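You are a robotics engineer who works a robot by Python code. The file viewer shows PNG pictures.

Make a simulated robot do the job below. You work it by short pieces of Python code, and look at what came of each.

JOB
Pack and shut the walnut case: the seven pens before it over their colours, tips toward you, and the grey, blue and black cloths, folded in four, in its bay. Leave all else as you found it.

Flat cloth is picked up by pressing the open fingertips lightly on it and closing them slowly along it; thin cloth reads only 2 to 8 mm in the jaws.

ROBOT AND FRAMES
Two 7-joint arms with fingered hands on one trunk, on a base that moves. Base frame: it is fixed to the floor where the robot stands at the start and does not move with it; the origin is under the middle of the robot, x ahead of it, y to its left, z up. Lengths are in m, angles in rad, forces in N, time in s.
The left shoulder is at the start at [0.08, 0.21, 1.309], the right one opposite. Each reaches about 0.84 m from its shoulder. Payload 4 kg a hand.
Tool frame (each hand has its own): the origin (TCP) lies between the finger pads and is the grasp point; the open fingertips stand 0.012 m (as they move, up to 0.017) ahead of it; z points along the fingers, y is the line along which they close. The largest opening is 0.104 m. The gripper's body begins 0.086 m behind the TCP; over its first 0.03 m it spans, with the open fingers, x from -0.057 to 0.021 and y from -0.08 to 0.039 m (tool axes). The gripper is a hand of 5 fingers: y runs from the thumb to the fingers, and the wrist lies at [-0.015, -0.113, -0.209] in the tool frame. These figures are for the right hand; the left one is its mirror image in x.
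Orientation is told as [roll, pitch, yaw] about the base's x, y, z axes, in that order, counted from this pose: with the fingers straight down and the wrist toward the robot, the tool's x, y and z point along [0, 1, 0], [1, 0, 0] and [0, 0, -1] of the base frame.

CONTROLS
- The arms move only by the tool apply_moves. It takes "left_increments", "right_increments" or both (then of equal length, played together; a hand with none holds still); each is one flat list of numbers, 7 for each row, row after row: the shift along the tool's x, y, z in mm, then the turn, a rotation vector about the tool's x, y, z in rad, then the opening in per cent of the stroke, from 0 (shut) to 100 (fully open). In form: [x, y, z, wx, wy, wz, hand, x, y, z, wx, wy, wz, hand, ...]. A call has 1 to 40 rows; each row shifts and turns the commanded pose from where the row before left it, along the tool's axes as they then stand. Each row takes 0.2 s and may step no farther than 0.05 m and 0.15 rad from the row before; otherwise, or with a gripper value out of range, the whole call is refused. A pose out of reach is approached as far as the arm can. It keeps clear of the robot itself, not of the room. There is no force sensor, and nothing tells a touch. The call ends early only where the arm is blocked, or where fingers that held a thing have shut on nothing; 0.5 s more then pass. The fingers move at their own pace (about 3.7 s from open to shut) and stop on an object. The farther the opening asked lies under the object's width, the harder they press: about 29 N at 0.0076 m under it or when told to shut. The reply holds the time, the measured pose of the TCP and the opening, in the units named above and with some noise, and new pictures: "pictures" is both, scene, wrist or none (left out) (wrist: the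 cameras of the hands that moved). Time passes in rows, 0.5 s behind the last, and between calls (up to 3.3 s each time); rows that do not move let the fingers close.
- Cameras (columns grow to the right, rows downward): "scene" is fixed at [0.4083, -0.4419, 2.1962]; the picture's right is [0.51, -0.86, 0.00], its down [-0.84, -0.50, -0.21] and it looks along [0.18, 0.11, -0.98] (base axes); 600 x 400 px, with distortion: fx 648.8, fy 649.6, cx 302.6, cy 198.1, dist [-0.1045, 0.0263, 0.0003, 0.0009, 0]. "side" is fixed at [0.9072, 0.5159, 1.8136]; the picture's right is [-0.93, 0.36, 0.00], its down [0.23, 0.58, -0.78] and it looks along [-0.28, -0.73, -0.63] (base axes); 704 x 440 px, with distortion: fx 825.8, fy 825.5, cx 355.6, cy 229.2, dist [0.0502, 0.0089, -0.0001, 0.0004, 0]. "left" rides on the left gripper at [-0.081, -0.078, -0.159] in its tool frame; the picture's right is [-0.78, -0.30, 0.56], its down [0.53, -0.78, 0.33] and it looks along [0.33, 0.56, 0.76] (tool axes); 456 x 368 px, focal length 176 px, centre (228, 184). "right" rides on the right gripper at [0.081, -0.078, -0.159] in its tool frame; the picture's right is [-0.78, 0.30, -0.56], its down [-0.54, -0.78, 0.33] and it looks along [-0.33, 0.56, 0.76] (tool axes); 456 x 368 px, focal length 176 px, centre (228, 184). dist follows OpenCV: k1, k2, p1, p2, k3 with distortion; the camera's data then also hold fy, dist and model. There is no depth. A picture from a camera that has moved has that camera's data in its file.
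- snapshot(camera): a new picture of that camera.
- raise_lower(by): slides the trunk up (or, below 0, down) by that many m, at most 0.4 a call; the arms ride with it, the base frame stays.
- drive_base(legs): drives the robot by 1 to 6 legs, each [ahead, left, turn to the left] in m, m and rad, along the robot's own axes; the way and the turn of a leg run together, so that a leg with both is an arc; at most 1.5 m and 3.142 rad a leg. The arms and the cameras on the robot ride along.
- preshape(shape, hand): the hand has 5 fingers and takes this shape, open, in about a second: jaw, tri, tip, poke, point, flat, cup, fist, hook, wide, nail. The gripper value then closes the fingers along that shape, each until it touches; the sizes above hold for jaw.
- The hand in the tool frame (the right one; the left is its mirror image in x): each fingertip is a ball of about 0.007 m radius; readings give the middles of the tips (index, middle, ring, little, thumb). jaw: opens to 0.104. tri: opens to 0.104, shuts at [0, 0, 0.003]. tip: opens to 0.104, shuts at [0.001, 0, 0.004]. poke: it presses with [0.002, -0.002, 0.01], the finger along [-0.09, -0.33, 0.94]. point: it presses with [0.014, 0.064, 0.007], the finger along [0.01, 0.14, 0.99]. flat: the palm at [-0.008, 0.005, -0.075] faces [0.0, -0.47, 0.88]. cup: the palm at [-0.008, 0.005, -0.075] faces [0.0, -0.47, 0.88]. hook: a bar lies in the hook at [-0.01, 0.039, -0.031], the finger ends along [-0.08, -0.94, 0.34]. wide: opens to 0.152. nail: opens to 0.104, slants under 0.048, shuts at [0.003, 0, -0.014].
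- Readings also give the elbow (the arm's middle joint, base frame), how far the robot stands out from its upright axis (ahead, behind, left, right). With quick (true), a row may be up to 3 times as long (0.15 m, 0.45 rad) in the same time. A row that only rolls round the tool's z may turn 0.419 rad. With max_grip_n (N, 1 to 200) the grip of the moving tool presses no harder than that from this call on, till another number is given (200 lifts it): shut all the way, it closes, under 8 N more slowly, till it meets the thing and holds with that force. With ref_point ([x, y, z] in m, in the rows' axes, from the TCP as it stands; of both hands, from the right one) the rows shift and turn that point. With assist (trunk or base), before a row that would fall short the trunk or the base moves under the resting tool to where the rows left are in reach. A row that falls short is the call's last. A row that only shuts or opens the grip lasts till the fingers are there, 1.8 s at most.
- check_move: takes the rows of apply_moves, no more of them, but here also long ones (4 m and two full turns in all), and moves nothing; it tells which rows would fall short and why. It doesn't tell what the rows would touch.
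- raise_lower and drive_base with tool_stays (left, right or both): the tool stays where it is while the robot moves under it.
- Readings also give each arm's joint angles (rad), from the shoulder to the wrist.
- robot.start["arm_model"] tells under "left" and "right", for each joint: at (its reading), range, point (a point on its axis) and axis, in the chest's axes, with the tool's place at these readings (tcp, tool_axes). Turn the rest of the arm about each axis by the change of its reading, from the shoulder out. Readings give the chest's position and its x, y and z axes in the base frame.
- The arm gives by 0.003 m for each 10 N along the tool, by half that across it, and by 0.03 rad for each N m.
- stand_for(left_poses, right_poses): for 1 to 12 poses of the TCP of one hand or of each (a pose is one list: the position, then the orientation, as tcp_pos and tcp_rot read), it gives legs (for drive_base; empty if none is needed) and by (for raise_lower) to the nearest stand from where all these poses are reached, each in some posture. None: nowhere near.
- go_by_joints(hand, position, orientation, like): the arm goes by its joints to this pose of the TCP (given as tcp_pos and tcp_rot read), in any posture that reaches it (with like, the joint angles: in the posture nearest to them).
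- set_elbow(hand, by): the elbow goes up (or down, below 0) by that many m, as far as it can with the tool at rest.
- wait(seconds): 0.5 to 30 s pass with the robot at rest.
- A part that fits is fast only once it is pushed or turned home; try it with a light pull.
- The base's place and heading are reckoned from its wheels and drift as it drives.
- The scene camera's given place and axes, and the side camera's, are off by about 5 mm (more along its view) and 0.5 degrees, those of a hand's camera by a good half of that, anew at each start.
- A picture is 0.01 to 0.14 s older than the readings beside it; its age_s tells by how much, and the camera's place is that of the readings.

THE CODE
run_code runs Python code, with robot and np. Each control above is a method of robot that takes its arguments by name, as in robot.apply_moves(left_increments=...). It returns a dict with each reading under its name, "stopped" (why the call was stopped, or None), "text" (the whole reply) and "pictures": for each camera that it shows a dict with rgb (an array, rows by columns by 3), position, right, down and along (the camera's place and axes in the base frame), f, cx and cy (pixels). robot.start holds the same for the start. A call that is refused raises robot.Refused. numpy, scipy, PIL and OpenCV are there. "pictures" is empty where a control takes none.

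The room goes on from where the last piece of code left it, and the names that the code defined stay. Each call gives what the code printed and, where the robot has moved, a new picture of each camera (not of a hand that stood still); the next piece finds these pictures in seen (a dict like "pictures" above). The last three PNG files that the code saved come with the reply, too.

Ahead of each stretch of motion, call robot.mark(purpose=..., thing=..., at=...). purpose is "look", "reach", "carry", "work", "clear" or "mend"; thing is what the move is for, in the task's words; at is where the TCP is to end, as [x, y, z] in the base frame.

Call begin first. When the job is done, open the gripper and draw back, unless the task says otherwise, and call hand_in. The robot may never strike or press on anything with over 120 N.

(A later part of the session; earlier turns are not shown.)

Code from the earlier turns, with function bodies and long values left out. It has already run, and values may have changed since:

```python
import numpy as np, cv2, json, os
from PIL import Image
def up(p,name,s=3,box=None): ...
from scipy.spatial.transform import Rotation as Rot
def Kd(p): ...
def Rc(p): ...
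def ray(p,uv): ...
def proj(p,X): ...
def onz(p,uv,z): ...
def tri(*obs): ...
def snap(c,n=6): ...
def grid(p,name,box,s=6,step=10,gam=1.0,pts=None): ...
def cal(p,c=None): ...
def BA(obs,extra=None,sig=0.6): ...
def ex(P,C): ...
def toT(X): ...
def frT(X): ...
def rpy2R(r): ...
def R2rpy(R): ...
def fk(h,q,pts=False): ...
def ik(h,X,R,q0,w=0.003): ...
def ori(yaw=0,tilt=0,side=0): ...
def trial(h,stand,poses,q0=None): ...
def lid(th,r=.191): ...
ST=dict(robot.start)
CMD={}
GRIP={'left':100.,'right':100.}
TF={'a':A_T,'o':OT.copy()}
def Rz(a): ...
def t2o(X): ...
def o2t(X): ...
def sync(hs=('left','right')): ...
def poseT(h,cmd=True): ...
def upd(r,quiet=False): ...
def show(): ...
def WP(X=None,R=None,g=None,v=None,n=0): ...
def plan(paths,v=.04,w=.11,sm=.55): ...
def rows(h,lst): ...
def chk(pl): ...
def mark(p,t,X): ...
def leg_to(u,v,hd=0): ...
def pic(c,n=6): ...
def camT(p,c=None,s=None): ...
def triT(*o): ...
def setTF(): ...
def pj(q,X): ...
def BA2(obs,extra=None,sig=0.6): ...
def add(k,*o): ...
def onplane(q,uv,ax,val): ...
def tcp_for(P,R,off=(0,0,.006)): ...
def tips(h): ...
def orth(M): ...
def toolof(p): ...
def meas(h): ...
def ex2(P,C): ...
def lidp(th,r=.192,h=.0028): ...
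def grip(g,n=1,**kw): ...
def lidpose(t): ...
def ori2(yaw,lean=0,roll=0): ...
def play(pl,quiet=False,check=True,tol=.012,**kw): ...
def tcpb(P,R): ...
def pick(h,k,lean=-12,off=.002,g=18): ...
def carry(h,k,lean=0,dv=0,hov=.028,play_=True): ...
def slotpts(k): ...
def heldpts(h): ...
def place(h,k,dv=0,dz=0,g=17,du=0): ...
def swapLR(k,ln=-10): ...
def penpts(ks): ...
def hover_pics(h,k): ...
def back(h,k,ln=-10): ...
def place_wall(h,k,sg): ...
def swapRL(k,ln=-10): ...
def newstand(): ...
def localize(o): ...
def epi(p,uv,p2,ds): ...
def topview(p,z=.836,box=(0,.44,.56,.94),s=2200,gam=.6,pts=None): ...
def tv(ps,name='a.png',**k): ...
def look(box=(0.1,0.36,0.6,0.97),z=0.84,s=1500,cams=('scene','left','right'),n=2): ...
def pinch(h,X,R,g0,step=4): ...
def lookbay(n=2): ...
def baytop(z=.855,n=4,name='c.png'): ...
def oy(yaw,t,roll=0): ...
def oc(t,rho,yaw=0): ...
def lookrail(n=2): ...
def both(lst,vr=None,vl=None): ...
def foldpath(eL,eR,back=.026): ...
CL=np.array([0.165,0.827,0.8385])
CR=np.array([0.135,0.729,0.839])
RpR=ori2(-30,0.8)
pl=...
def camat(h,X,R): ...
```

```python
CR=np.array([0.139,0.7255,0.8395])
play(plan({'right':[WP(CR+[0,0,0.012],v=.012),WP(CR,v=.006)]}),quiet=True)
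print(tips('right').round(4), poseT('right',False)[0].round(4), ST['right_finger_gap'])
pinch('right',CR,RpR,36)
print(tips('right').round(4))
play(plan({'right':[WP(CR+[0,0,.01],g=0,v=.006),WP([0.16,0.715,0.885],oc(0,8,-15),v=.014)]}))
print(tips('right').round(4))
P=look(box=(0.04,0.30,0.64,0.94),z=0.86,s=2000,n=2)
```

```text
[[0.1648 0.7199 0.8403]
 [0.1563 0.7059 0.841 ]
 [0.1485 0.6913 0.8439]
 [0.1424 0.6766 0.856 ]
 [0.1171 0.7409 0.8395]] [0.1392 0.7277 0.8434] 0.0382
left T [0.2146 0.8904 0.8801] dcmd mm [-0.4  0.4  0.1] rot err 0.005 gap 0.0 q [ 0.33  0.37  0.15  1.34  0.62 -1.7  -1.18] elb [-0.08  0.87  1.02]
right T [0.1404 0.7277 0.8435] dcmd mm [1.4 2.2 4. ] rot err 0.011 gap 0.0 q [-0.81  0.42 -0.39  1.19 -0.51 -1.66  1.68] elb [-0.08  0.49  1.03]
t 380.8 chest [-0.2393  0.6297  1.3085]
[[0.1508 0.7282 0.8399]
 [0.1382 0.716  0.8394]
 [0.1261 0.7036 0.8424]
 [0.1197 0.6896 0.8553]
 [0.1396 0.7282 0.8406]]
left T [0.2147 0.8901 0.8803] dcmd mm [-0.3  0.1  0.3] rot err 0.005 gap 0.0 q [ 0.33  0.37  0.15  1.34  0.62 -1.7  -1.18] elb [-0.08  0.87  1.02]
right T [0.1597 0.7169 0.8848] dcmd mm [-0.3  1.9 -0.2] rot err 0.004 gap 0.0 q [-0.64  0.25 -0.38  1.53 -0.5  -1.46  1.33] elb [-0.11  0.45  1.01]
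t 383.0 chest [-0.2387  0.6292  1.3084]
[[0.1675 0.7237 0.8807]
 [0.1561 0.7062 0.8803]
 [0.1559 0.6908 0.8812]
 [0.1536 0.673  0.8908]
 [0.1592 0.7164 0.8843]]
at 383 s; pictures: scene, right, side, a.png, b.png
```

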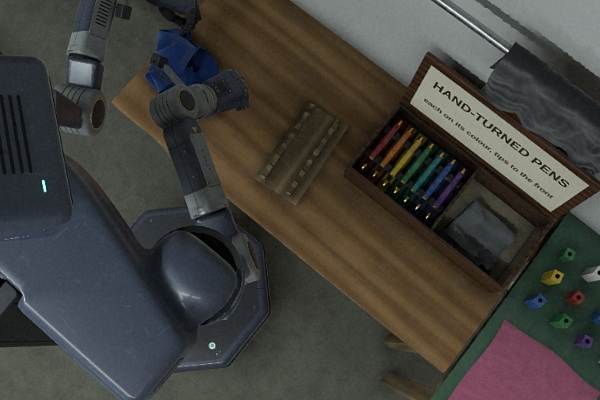

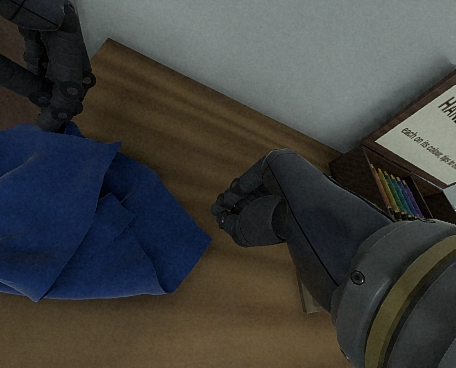

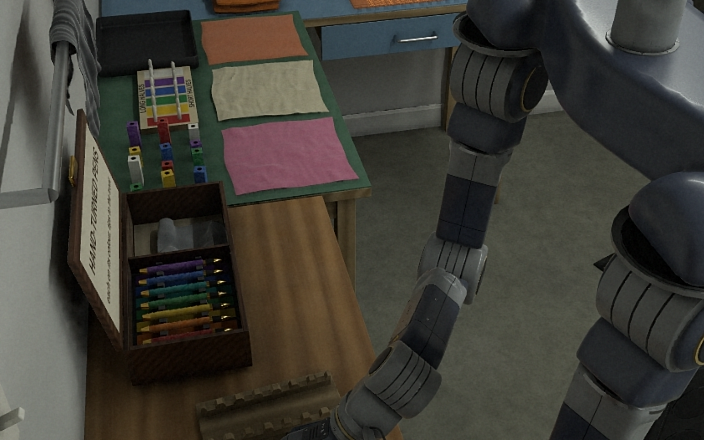

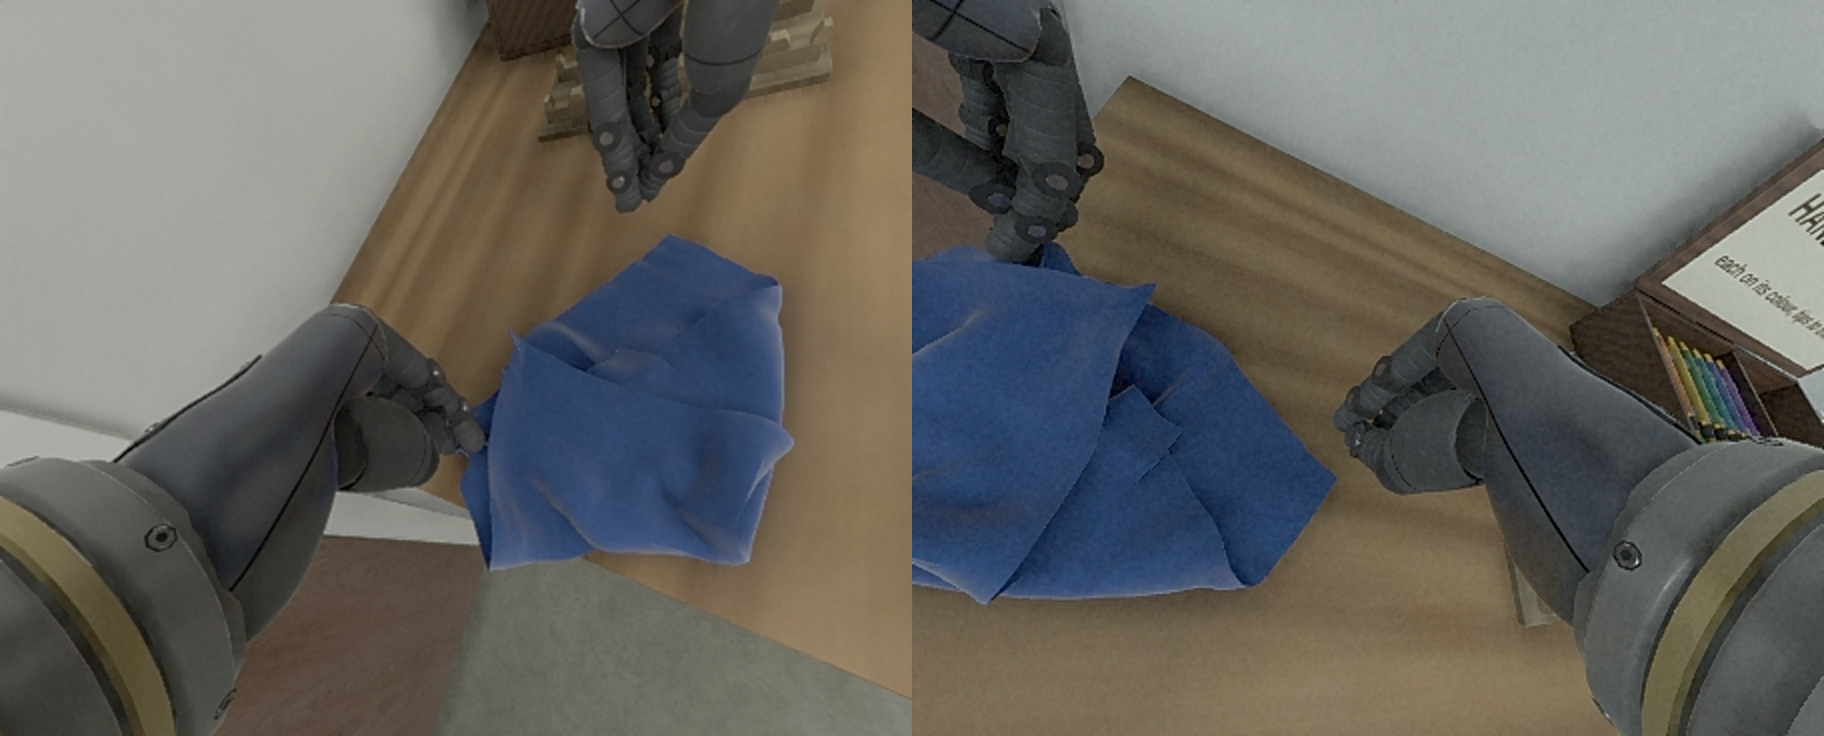

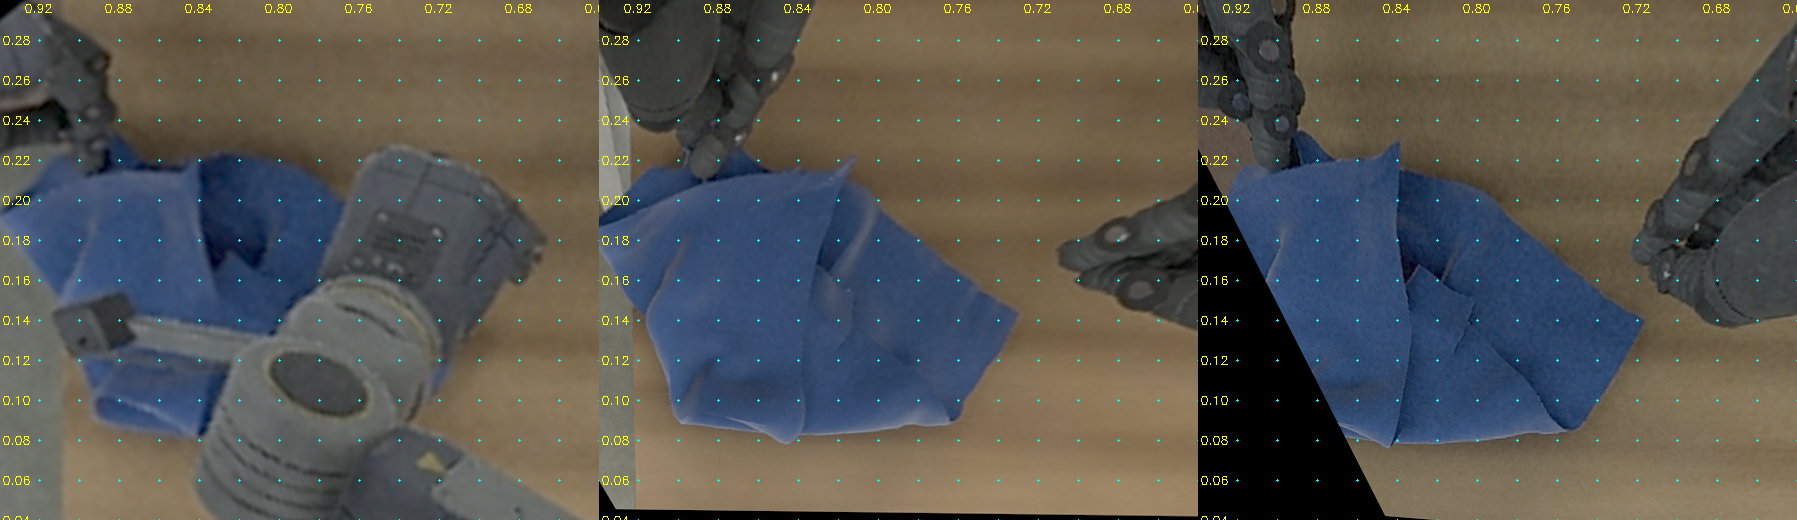

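```python
mark('mend','blue cloth',[0.22,0.80,1.11])
play(plan({'left':[WP([0.22,0.86,0.97],oc(0,-12,-35),g=0,v=.015),WP([0.22,0.80,1.05],oc(5,-15,-20),v=.015),WP([0.22,0.79,1.11],oc(5,-15,-15),v=.012)],
           'right':[WP([0.16,0.65,0.92],oc(10,25,10),g=55),WP([0.17,0.62,0.93],oc(10,45,10)),WP()]}))
print(tips('left').round(4))
P=look(box=(0.04,0.34,0.62,0.94),z=0.838,s=1800,n=2)
```

```text
STOPPED stopped in row 9 (left hand): the held thing left the tool; the commanded pose is now the measured one
clock: 385.1
left_tcp_pos: [0.8367, 0.0653, 0.9829]
left_tcp_rot: [-0.213, -0.012, -0.733]
left_finger_gap: 0.0
left_shape: jaw
left_fingertips: [[-0.0075, 0.0011, 0.0004], [0.0118, 0.0043, 0.0032], [0.0269, 0.003, 0.0001], [0.0433, 0.0051, -0.0111], [0.0018, 0.0143, -0.0016]]
left_joint angles: [0.213, 0.358, 0.157, 1.724, 0.599, -1.77, -0.67]
left_elbow: [0.543, 0.124, 1.021]
right_tcp_pos: [0.746, -0.1245, 0.9203]
right_tcp_rot: [0.492, -0.176, 0.009]
right_finger_gap: 0.0564
right_shape: jaw
right_fingertips: [[0.0063, 0.0349, 0.0039], [-0.0106, 0.0345, 0.0039], [-0.0265, 0.0366, 0.0], [-0
left T [0.2198 0.8488 0.9841] dcmd mm [0. 0. 0.] rot err 0.000 gap 0.0 q [ 0.21  0.36  0.16  1.72  0.6  -1.77 -0.67] elb [-0.08  0.86  1.02]
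right T [0.1617 0.6457 0.9206] dcmd mm [0. 0. 0.] rot err 0.000 gap 0.0564 q [-0.37 -0.21 -0.04  1.9   0.26 -0.78  0.28] elb [-0.23  0.39  1.02]
t 385.1 chest [-0.2391  0.6281  1.3084]
Traceback (most recent call last):
  File "code114", line 2, in <module>
    play(plan({'left':[WP([0.22,0.86,0.97],oc(0,-12,-35),g=0,v=.015),WP([0.22,0.80,1.05],oc(5,-15,-20),v=.015),WP([0.22,0.79,1.11],oc(5,-15,-15),v=.012)],
    ~~~~^^^^^^^^^^^^^^^^^^^^^^^^^^^^^^^^^^^^^^^^^^^^^^^^^^^^^^^^^^^^^^^^^^^^^^^^^^^^^^^^^^^^^^^^^^^^^^^^^^^^^^^^^^^^^^^^^^^^^^^^^^^^^^^^^^^^^^^^^^^^^^^^^^
  File "code18", line 9, in play
    r=_play(pl,quiet,**kw)
  File "code7", line 67, in play
    print(r['text'][:600]); sync(list(pl)); show(); raise RuntimeError('stopped')
                                                    ^^^^^^^^^^^^^^^^^^^^^^^^^^^^^
RuntimeError: stopped
at 385 s; pictures: scene, right, left, side
```

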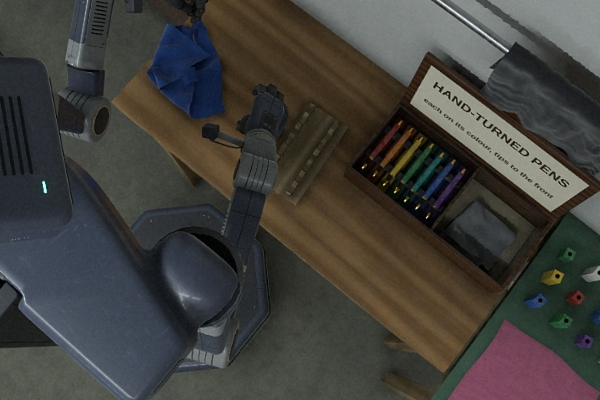

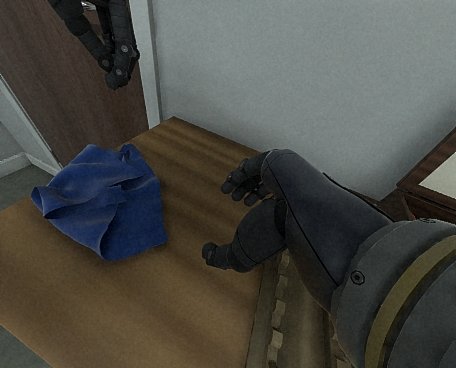

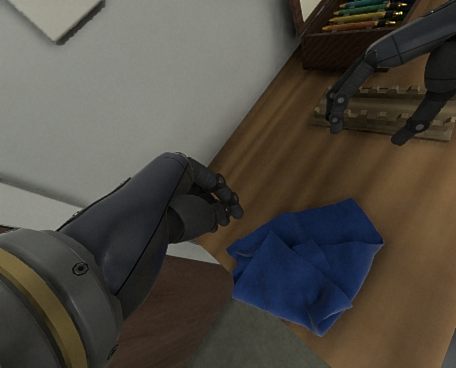

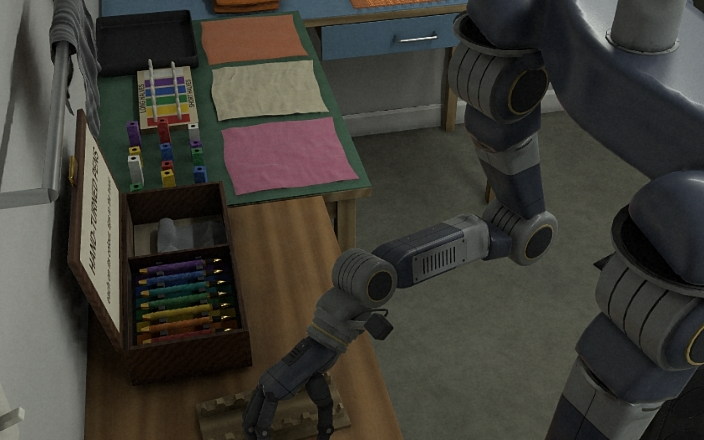

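```python
P={c:pic(c,6) for c in ('scene','left','right')}
tv([P['left'],P['right']],'a.png',box=(0.04,0.30,0.66,0.97),z=0.838,s=2800,gam=.45)
grid(camT(P['left']),'b.png',(215,185,395,345),s=7,gam=.45)
grid(camT(P['right']),'c.png',(20,130,180,270),s=7,gam=.45)
```

```text
at 385 s; pictures: a.png, b.png, c.png
```

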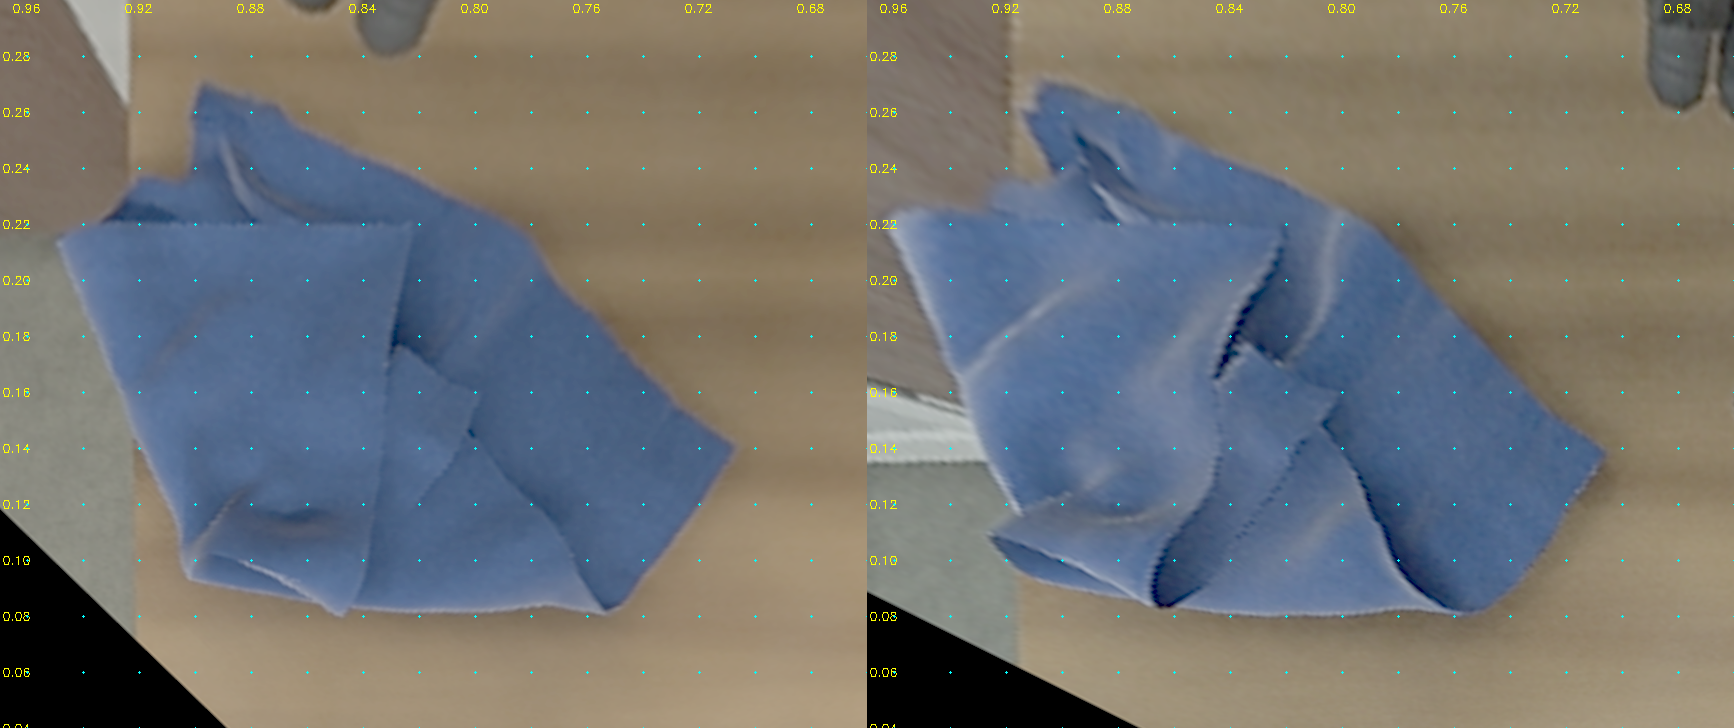

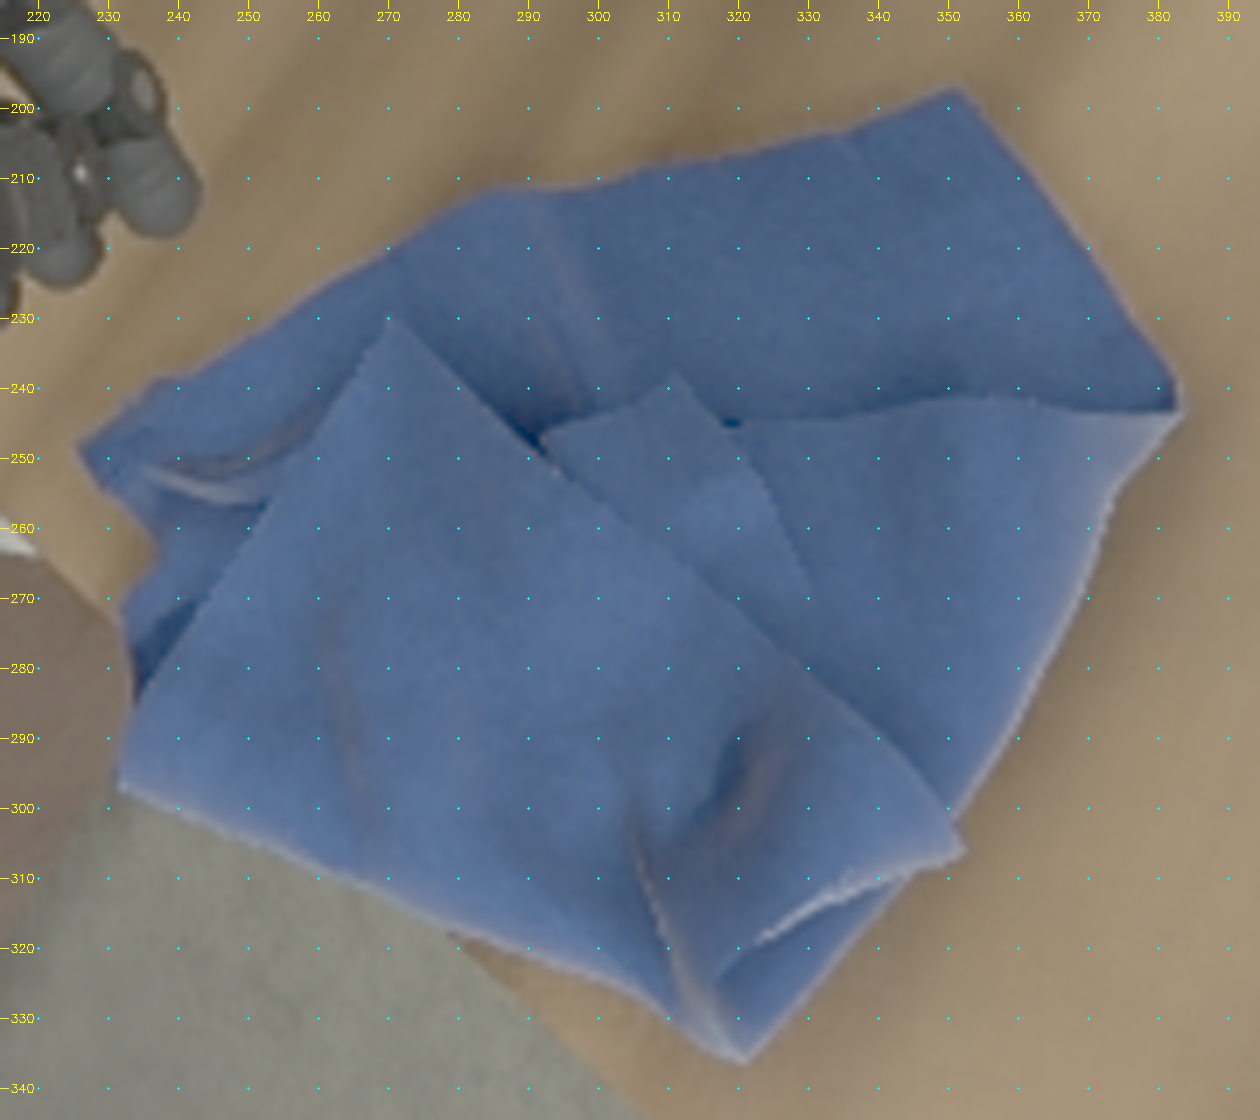

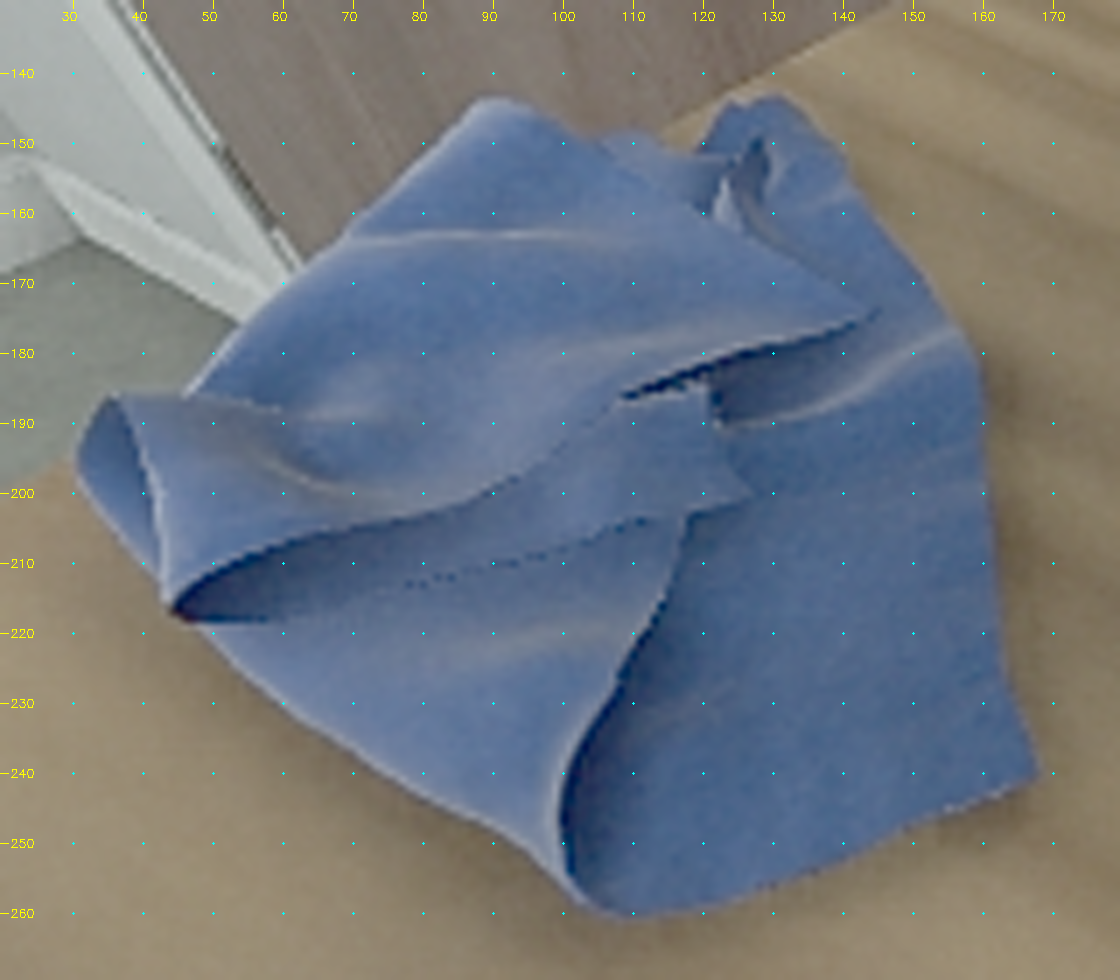

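```python
def pinch2(h,X,R,g0,step=4,rise=.003):
    gs=list(range(g0-step,0,-step))+[0,0]
    for k in range(4):
        seq=[(X+[0,0,rise*np.clip((16-g)/16,0,1)],R,g) for g in gs]
        r=robot.apply_moves(**{h+'_increments':rows(h,seq)},max_grip_n=200); upd(r,True)
        if not r.get('stopped'): break
        print(r['stopped']); sync([h]); gn=ST[h+'_finger_gap']/.104*100; gs=[g for g in gs if g<gn-2] or [0]
    CMD[h]=(t2o(seq[-1][0]),Rz(TF['a'])@R); GRIP[h]=0; print('gap',ST[h+'_finger_gap'],tips(h).round(4))
GRIP['left']=0; GRIP['right']=55
CR=np.array([0.147,0.7475,0.839]); RpR=ori2(49,1.4)
mark('mend','blue cloth',CR)
play(plan({'right':[WP(CR+[0,-0.015,0.06],ori2(42,2,5),g=47),WP(CR+[0,0,0.02],RpR,v=.02),WP(CR,v=.007)],
           'left':[WP([0.22,0.95,0.99],oc(0,-20,-25),g=55),WP(),WP()]}),quiet=True)
print(tips('right').round(4), poseT('right',False)[0].round(4), ST['right_finger_gap'])
pinch2('right',CR,RpR,47)
play(plan({'right':[WP(CR+[0,0,.012],g=0,v=.006),WP(CR+[0.005,-0.005,.045],v=.012)]}))
print(tips('right').round(4))
P=look(box=(0.04,0.30,0.64,0.96),z=0.84,s=1900,n=2)
```

```text
[[0.1637 0.7771 0.8406]
 [0.1763 0.7656 0.84  ]
 [0.1881 0.7556 0.8449]
 [0.2007 0.7464 0.8567]
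 [0.1256 0.7243 0.8404]] [0.147  0.7492 0.8435] 0.0486
gap 0.007 [[0.1483 0.7651 0.8388]
 [0.1609 0.7479 0.8407]
 [0.1728 0.7378 0.8421]
 [0.1846 0.7272 0.8548]
 [0.147  0.7527 0.8447]]
left T [0.2203 0.9511 0.9898] dcmd mm [ 0.3  1.1 -0.2] rot err 0.003 gap 0.0588 q [ 0.43  0.52  0.26  1.49  0.63 -1.91 -0.76] elb [-0.04  0.89  1.04]
right T [0.1519 0.7431 0.8839] dcmd mm [-0.1  0.6 -0.1] rot err 0.002 gap 0.0031 q [-0.54  0.19 -0.22  1.59  0.09 -1.1  -0.07] elb [-0.12  0.44  1.01]
t 395.3 chest [-0.2386  0.6294  1.3084]
[[0.1545 0.7598 0.8791]
 [0.1643 0.7404 0.8822]
 [0.1755 0.7288 0.8828]
 [0.1886 0.7202 0.8962]
 [0.1523 0.749  0.8862]]
at 396 s; pictures: scene, right, left, side, a.png, b.png
```

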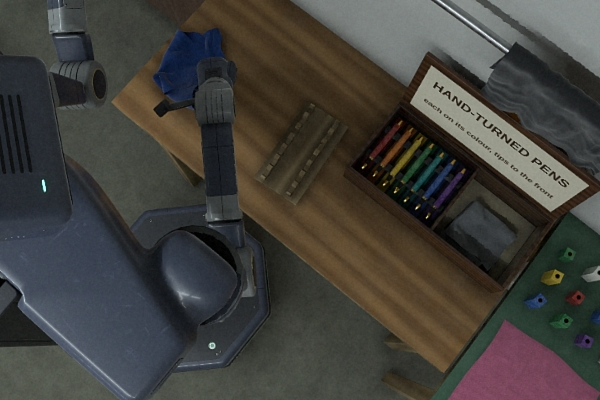

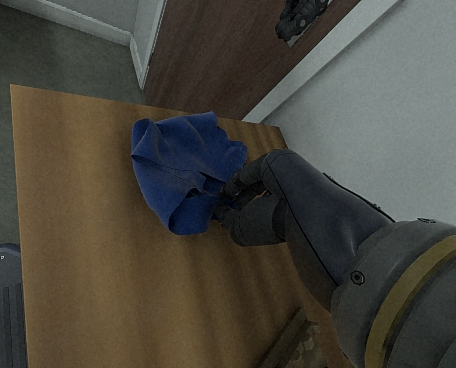

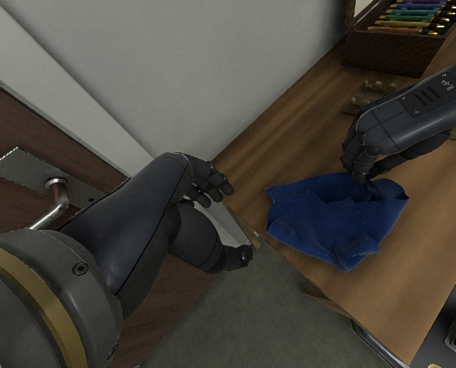

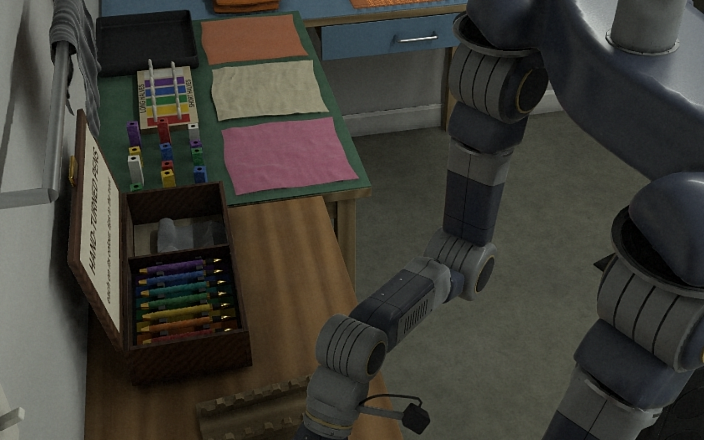

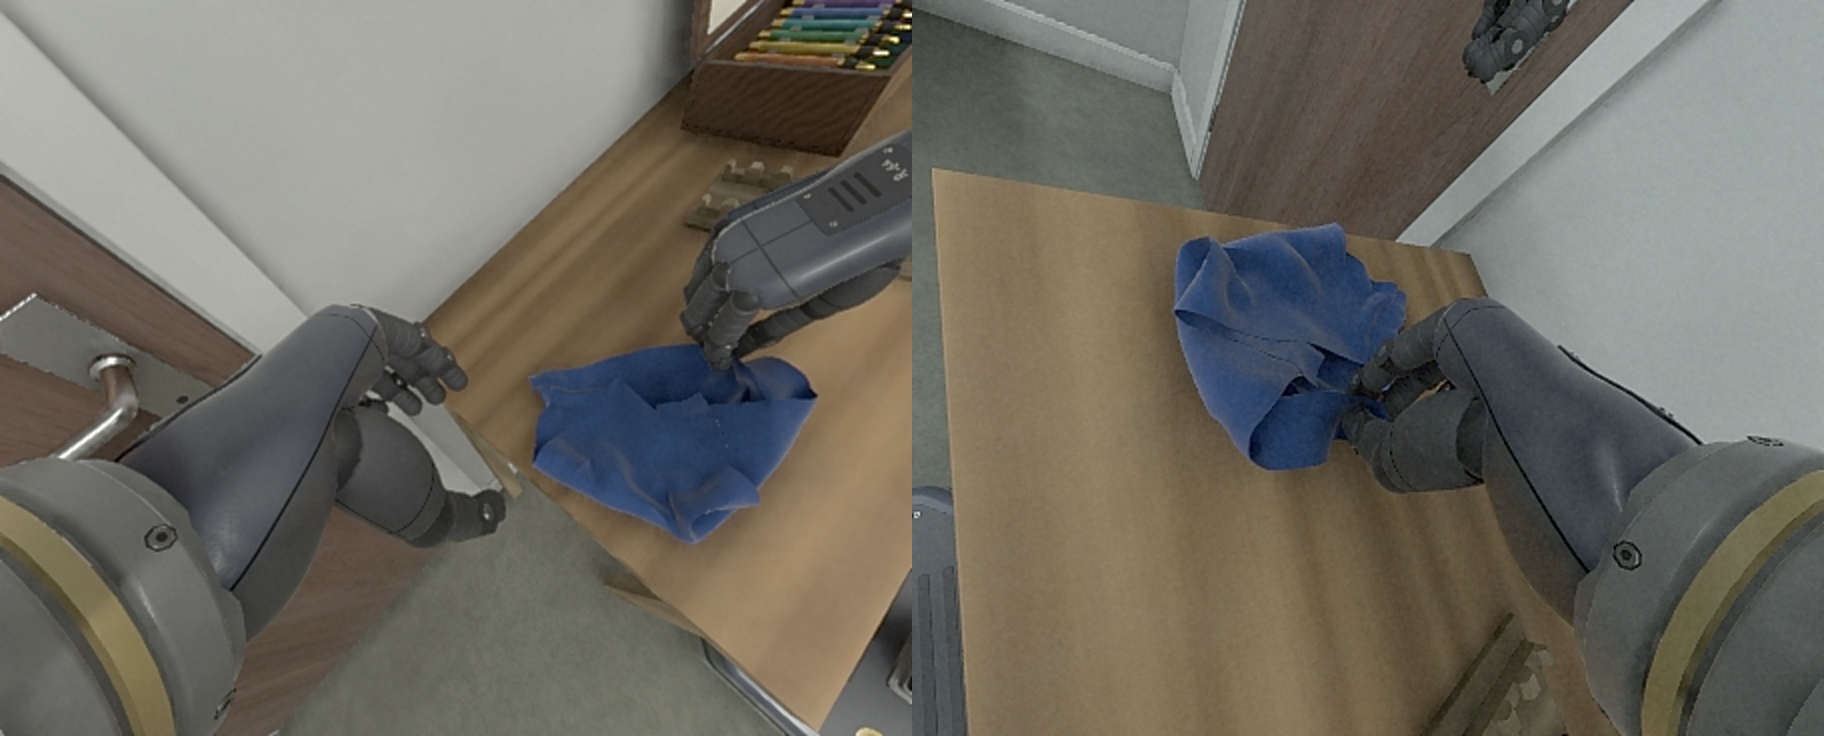

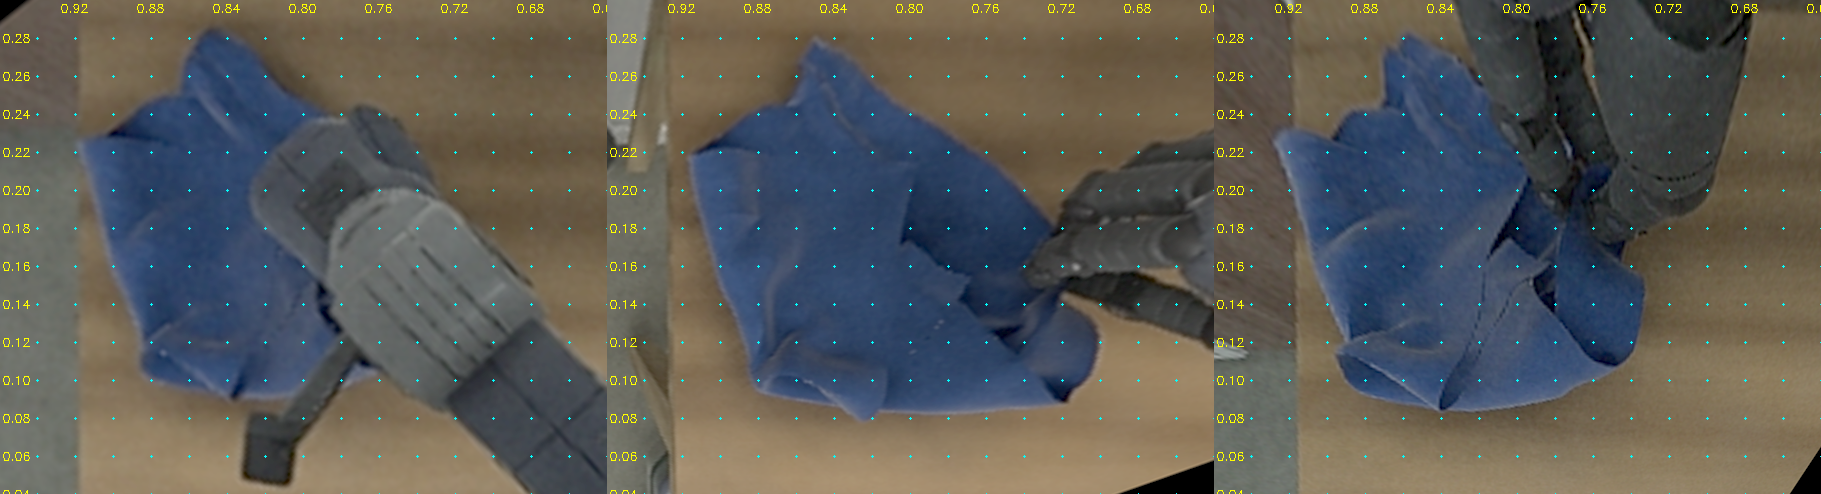

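```python
mark('mend','blue cloth',[0.21,0.72,1.13])
play(plan({'right':[WP([0.18,0.745,0.98],oc(0,5,42),g=0,v=.014),WP([0.21,0.72,1.13],oc(8,12,20),v=.018)],
           'left':[WP([0.22,0.96,0.99],oc(10,-30,-15),g=55),WP([0.21,0.96,0.99],oc(15,-50,-5))]}))
print(tips('right').round(4))
def lookair(n=1,s=2,gam=.5):
    P={c:pic(c,n) for c in ('left','right','scene')}
    g=lambda im,s:cv2.resize((255*(im/255.)**gam).astype(np.uint8),None,fx=s,fy=s,interpolation=cv2.INTER_CUBIC)
    Image.fromarray(np.hstack([g(P['left']['rgb'],2),g(P['right']['rgb'],2)])).save('a.png')
    Image.fromarray(g(P['scene']['rgb'][0:150,130:330],5)).save('b.png'); return P
P=lookair()
```

```text
left T [0.2099 0.9609 0.99  ] dcmd mm [-0.1  0.9  0. ] rot err 0.004 gap 0.0588 q [ 0.49  0.42  0.53  1.31  1.03 -1.85 -0.65] elb [-0.07  0.88  1.03]
right T [0.2104 0.7201 1.1301] dcmd mm [0.4 0.1 0.1] rot err 0.002 gap 0.0029 q [-0.55  0.65 -0.12  1.89 -0.01 -1.73  0.4 ] elb [-0.02  0.51  1.06]
t 399.6 chest [-0.2383  0.6296  1.3084]
[[0.2206 0.7343 1.129 ]
 [0.2193 0.7132 1.1273]
 [0.2246 0.6972 1.1241]
 [0.2307 0.6802 1.1348]
 [0.2134 0.7244 1.1337]]
at 401 s; pictures: scene, right, left, side, a.png, b.png
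```

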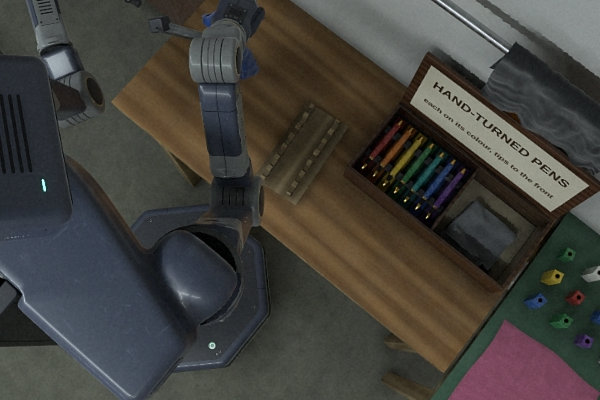

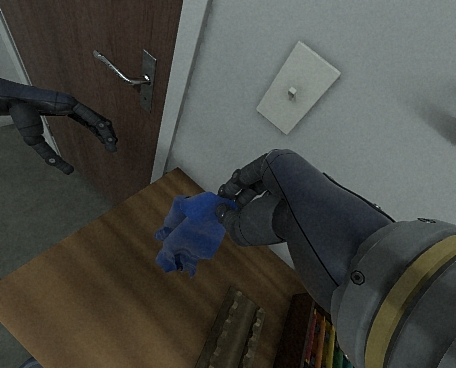

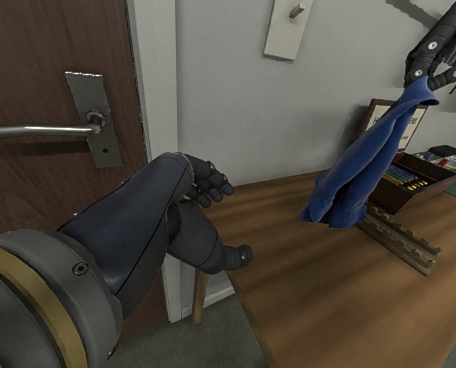

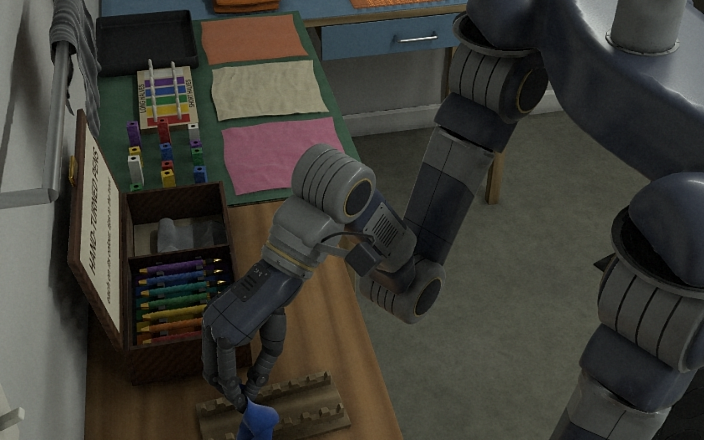

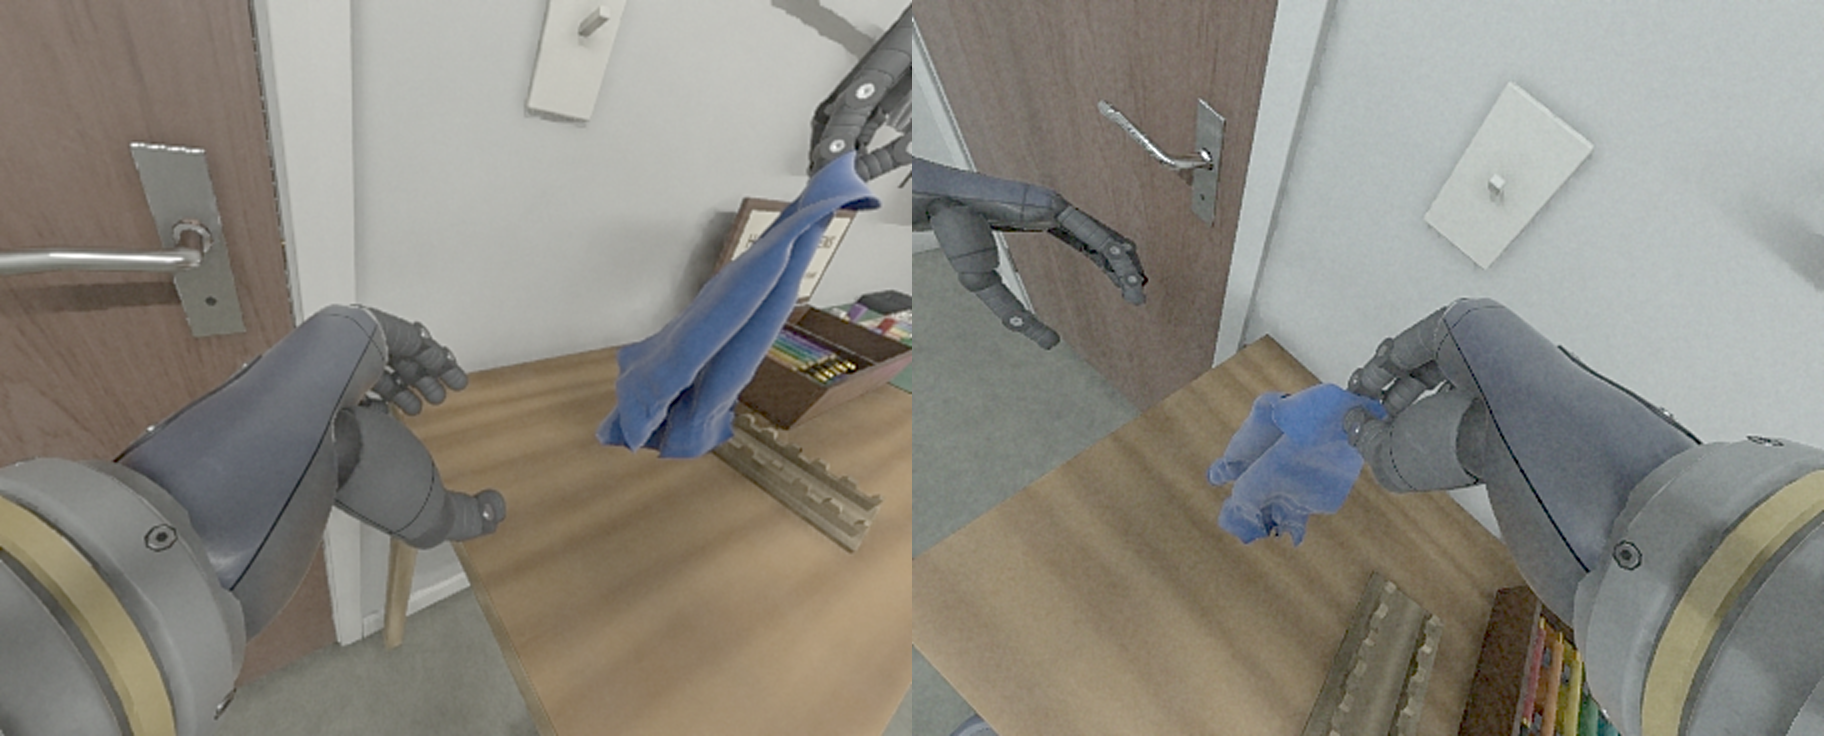

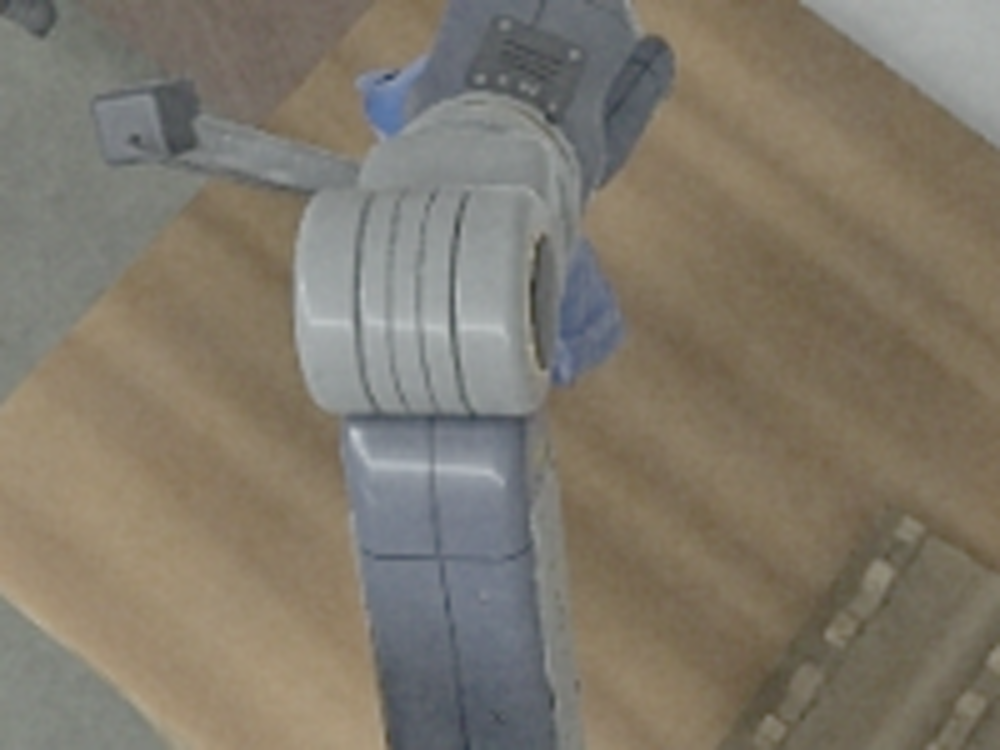

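```python
P={c:pic(c,6) for c in ('left','right','scene')}
grid(camT(P['left']),'a.png',(285,65,450,240),s=7,gam=.45)
grid(camT(P['right']),'b.png',(135,180,250,285),s=9,gam=.45)
for c in P: print(c,np.round(camT(P[c])['position'],3))
```

```text
left [0.102 1.04  1.127]
right [0.101 0.726 1.291]
scene [-0.124  0.279  2.191]
at 402 s; pictures: a.png, b.png
```

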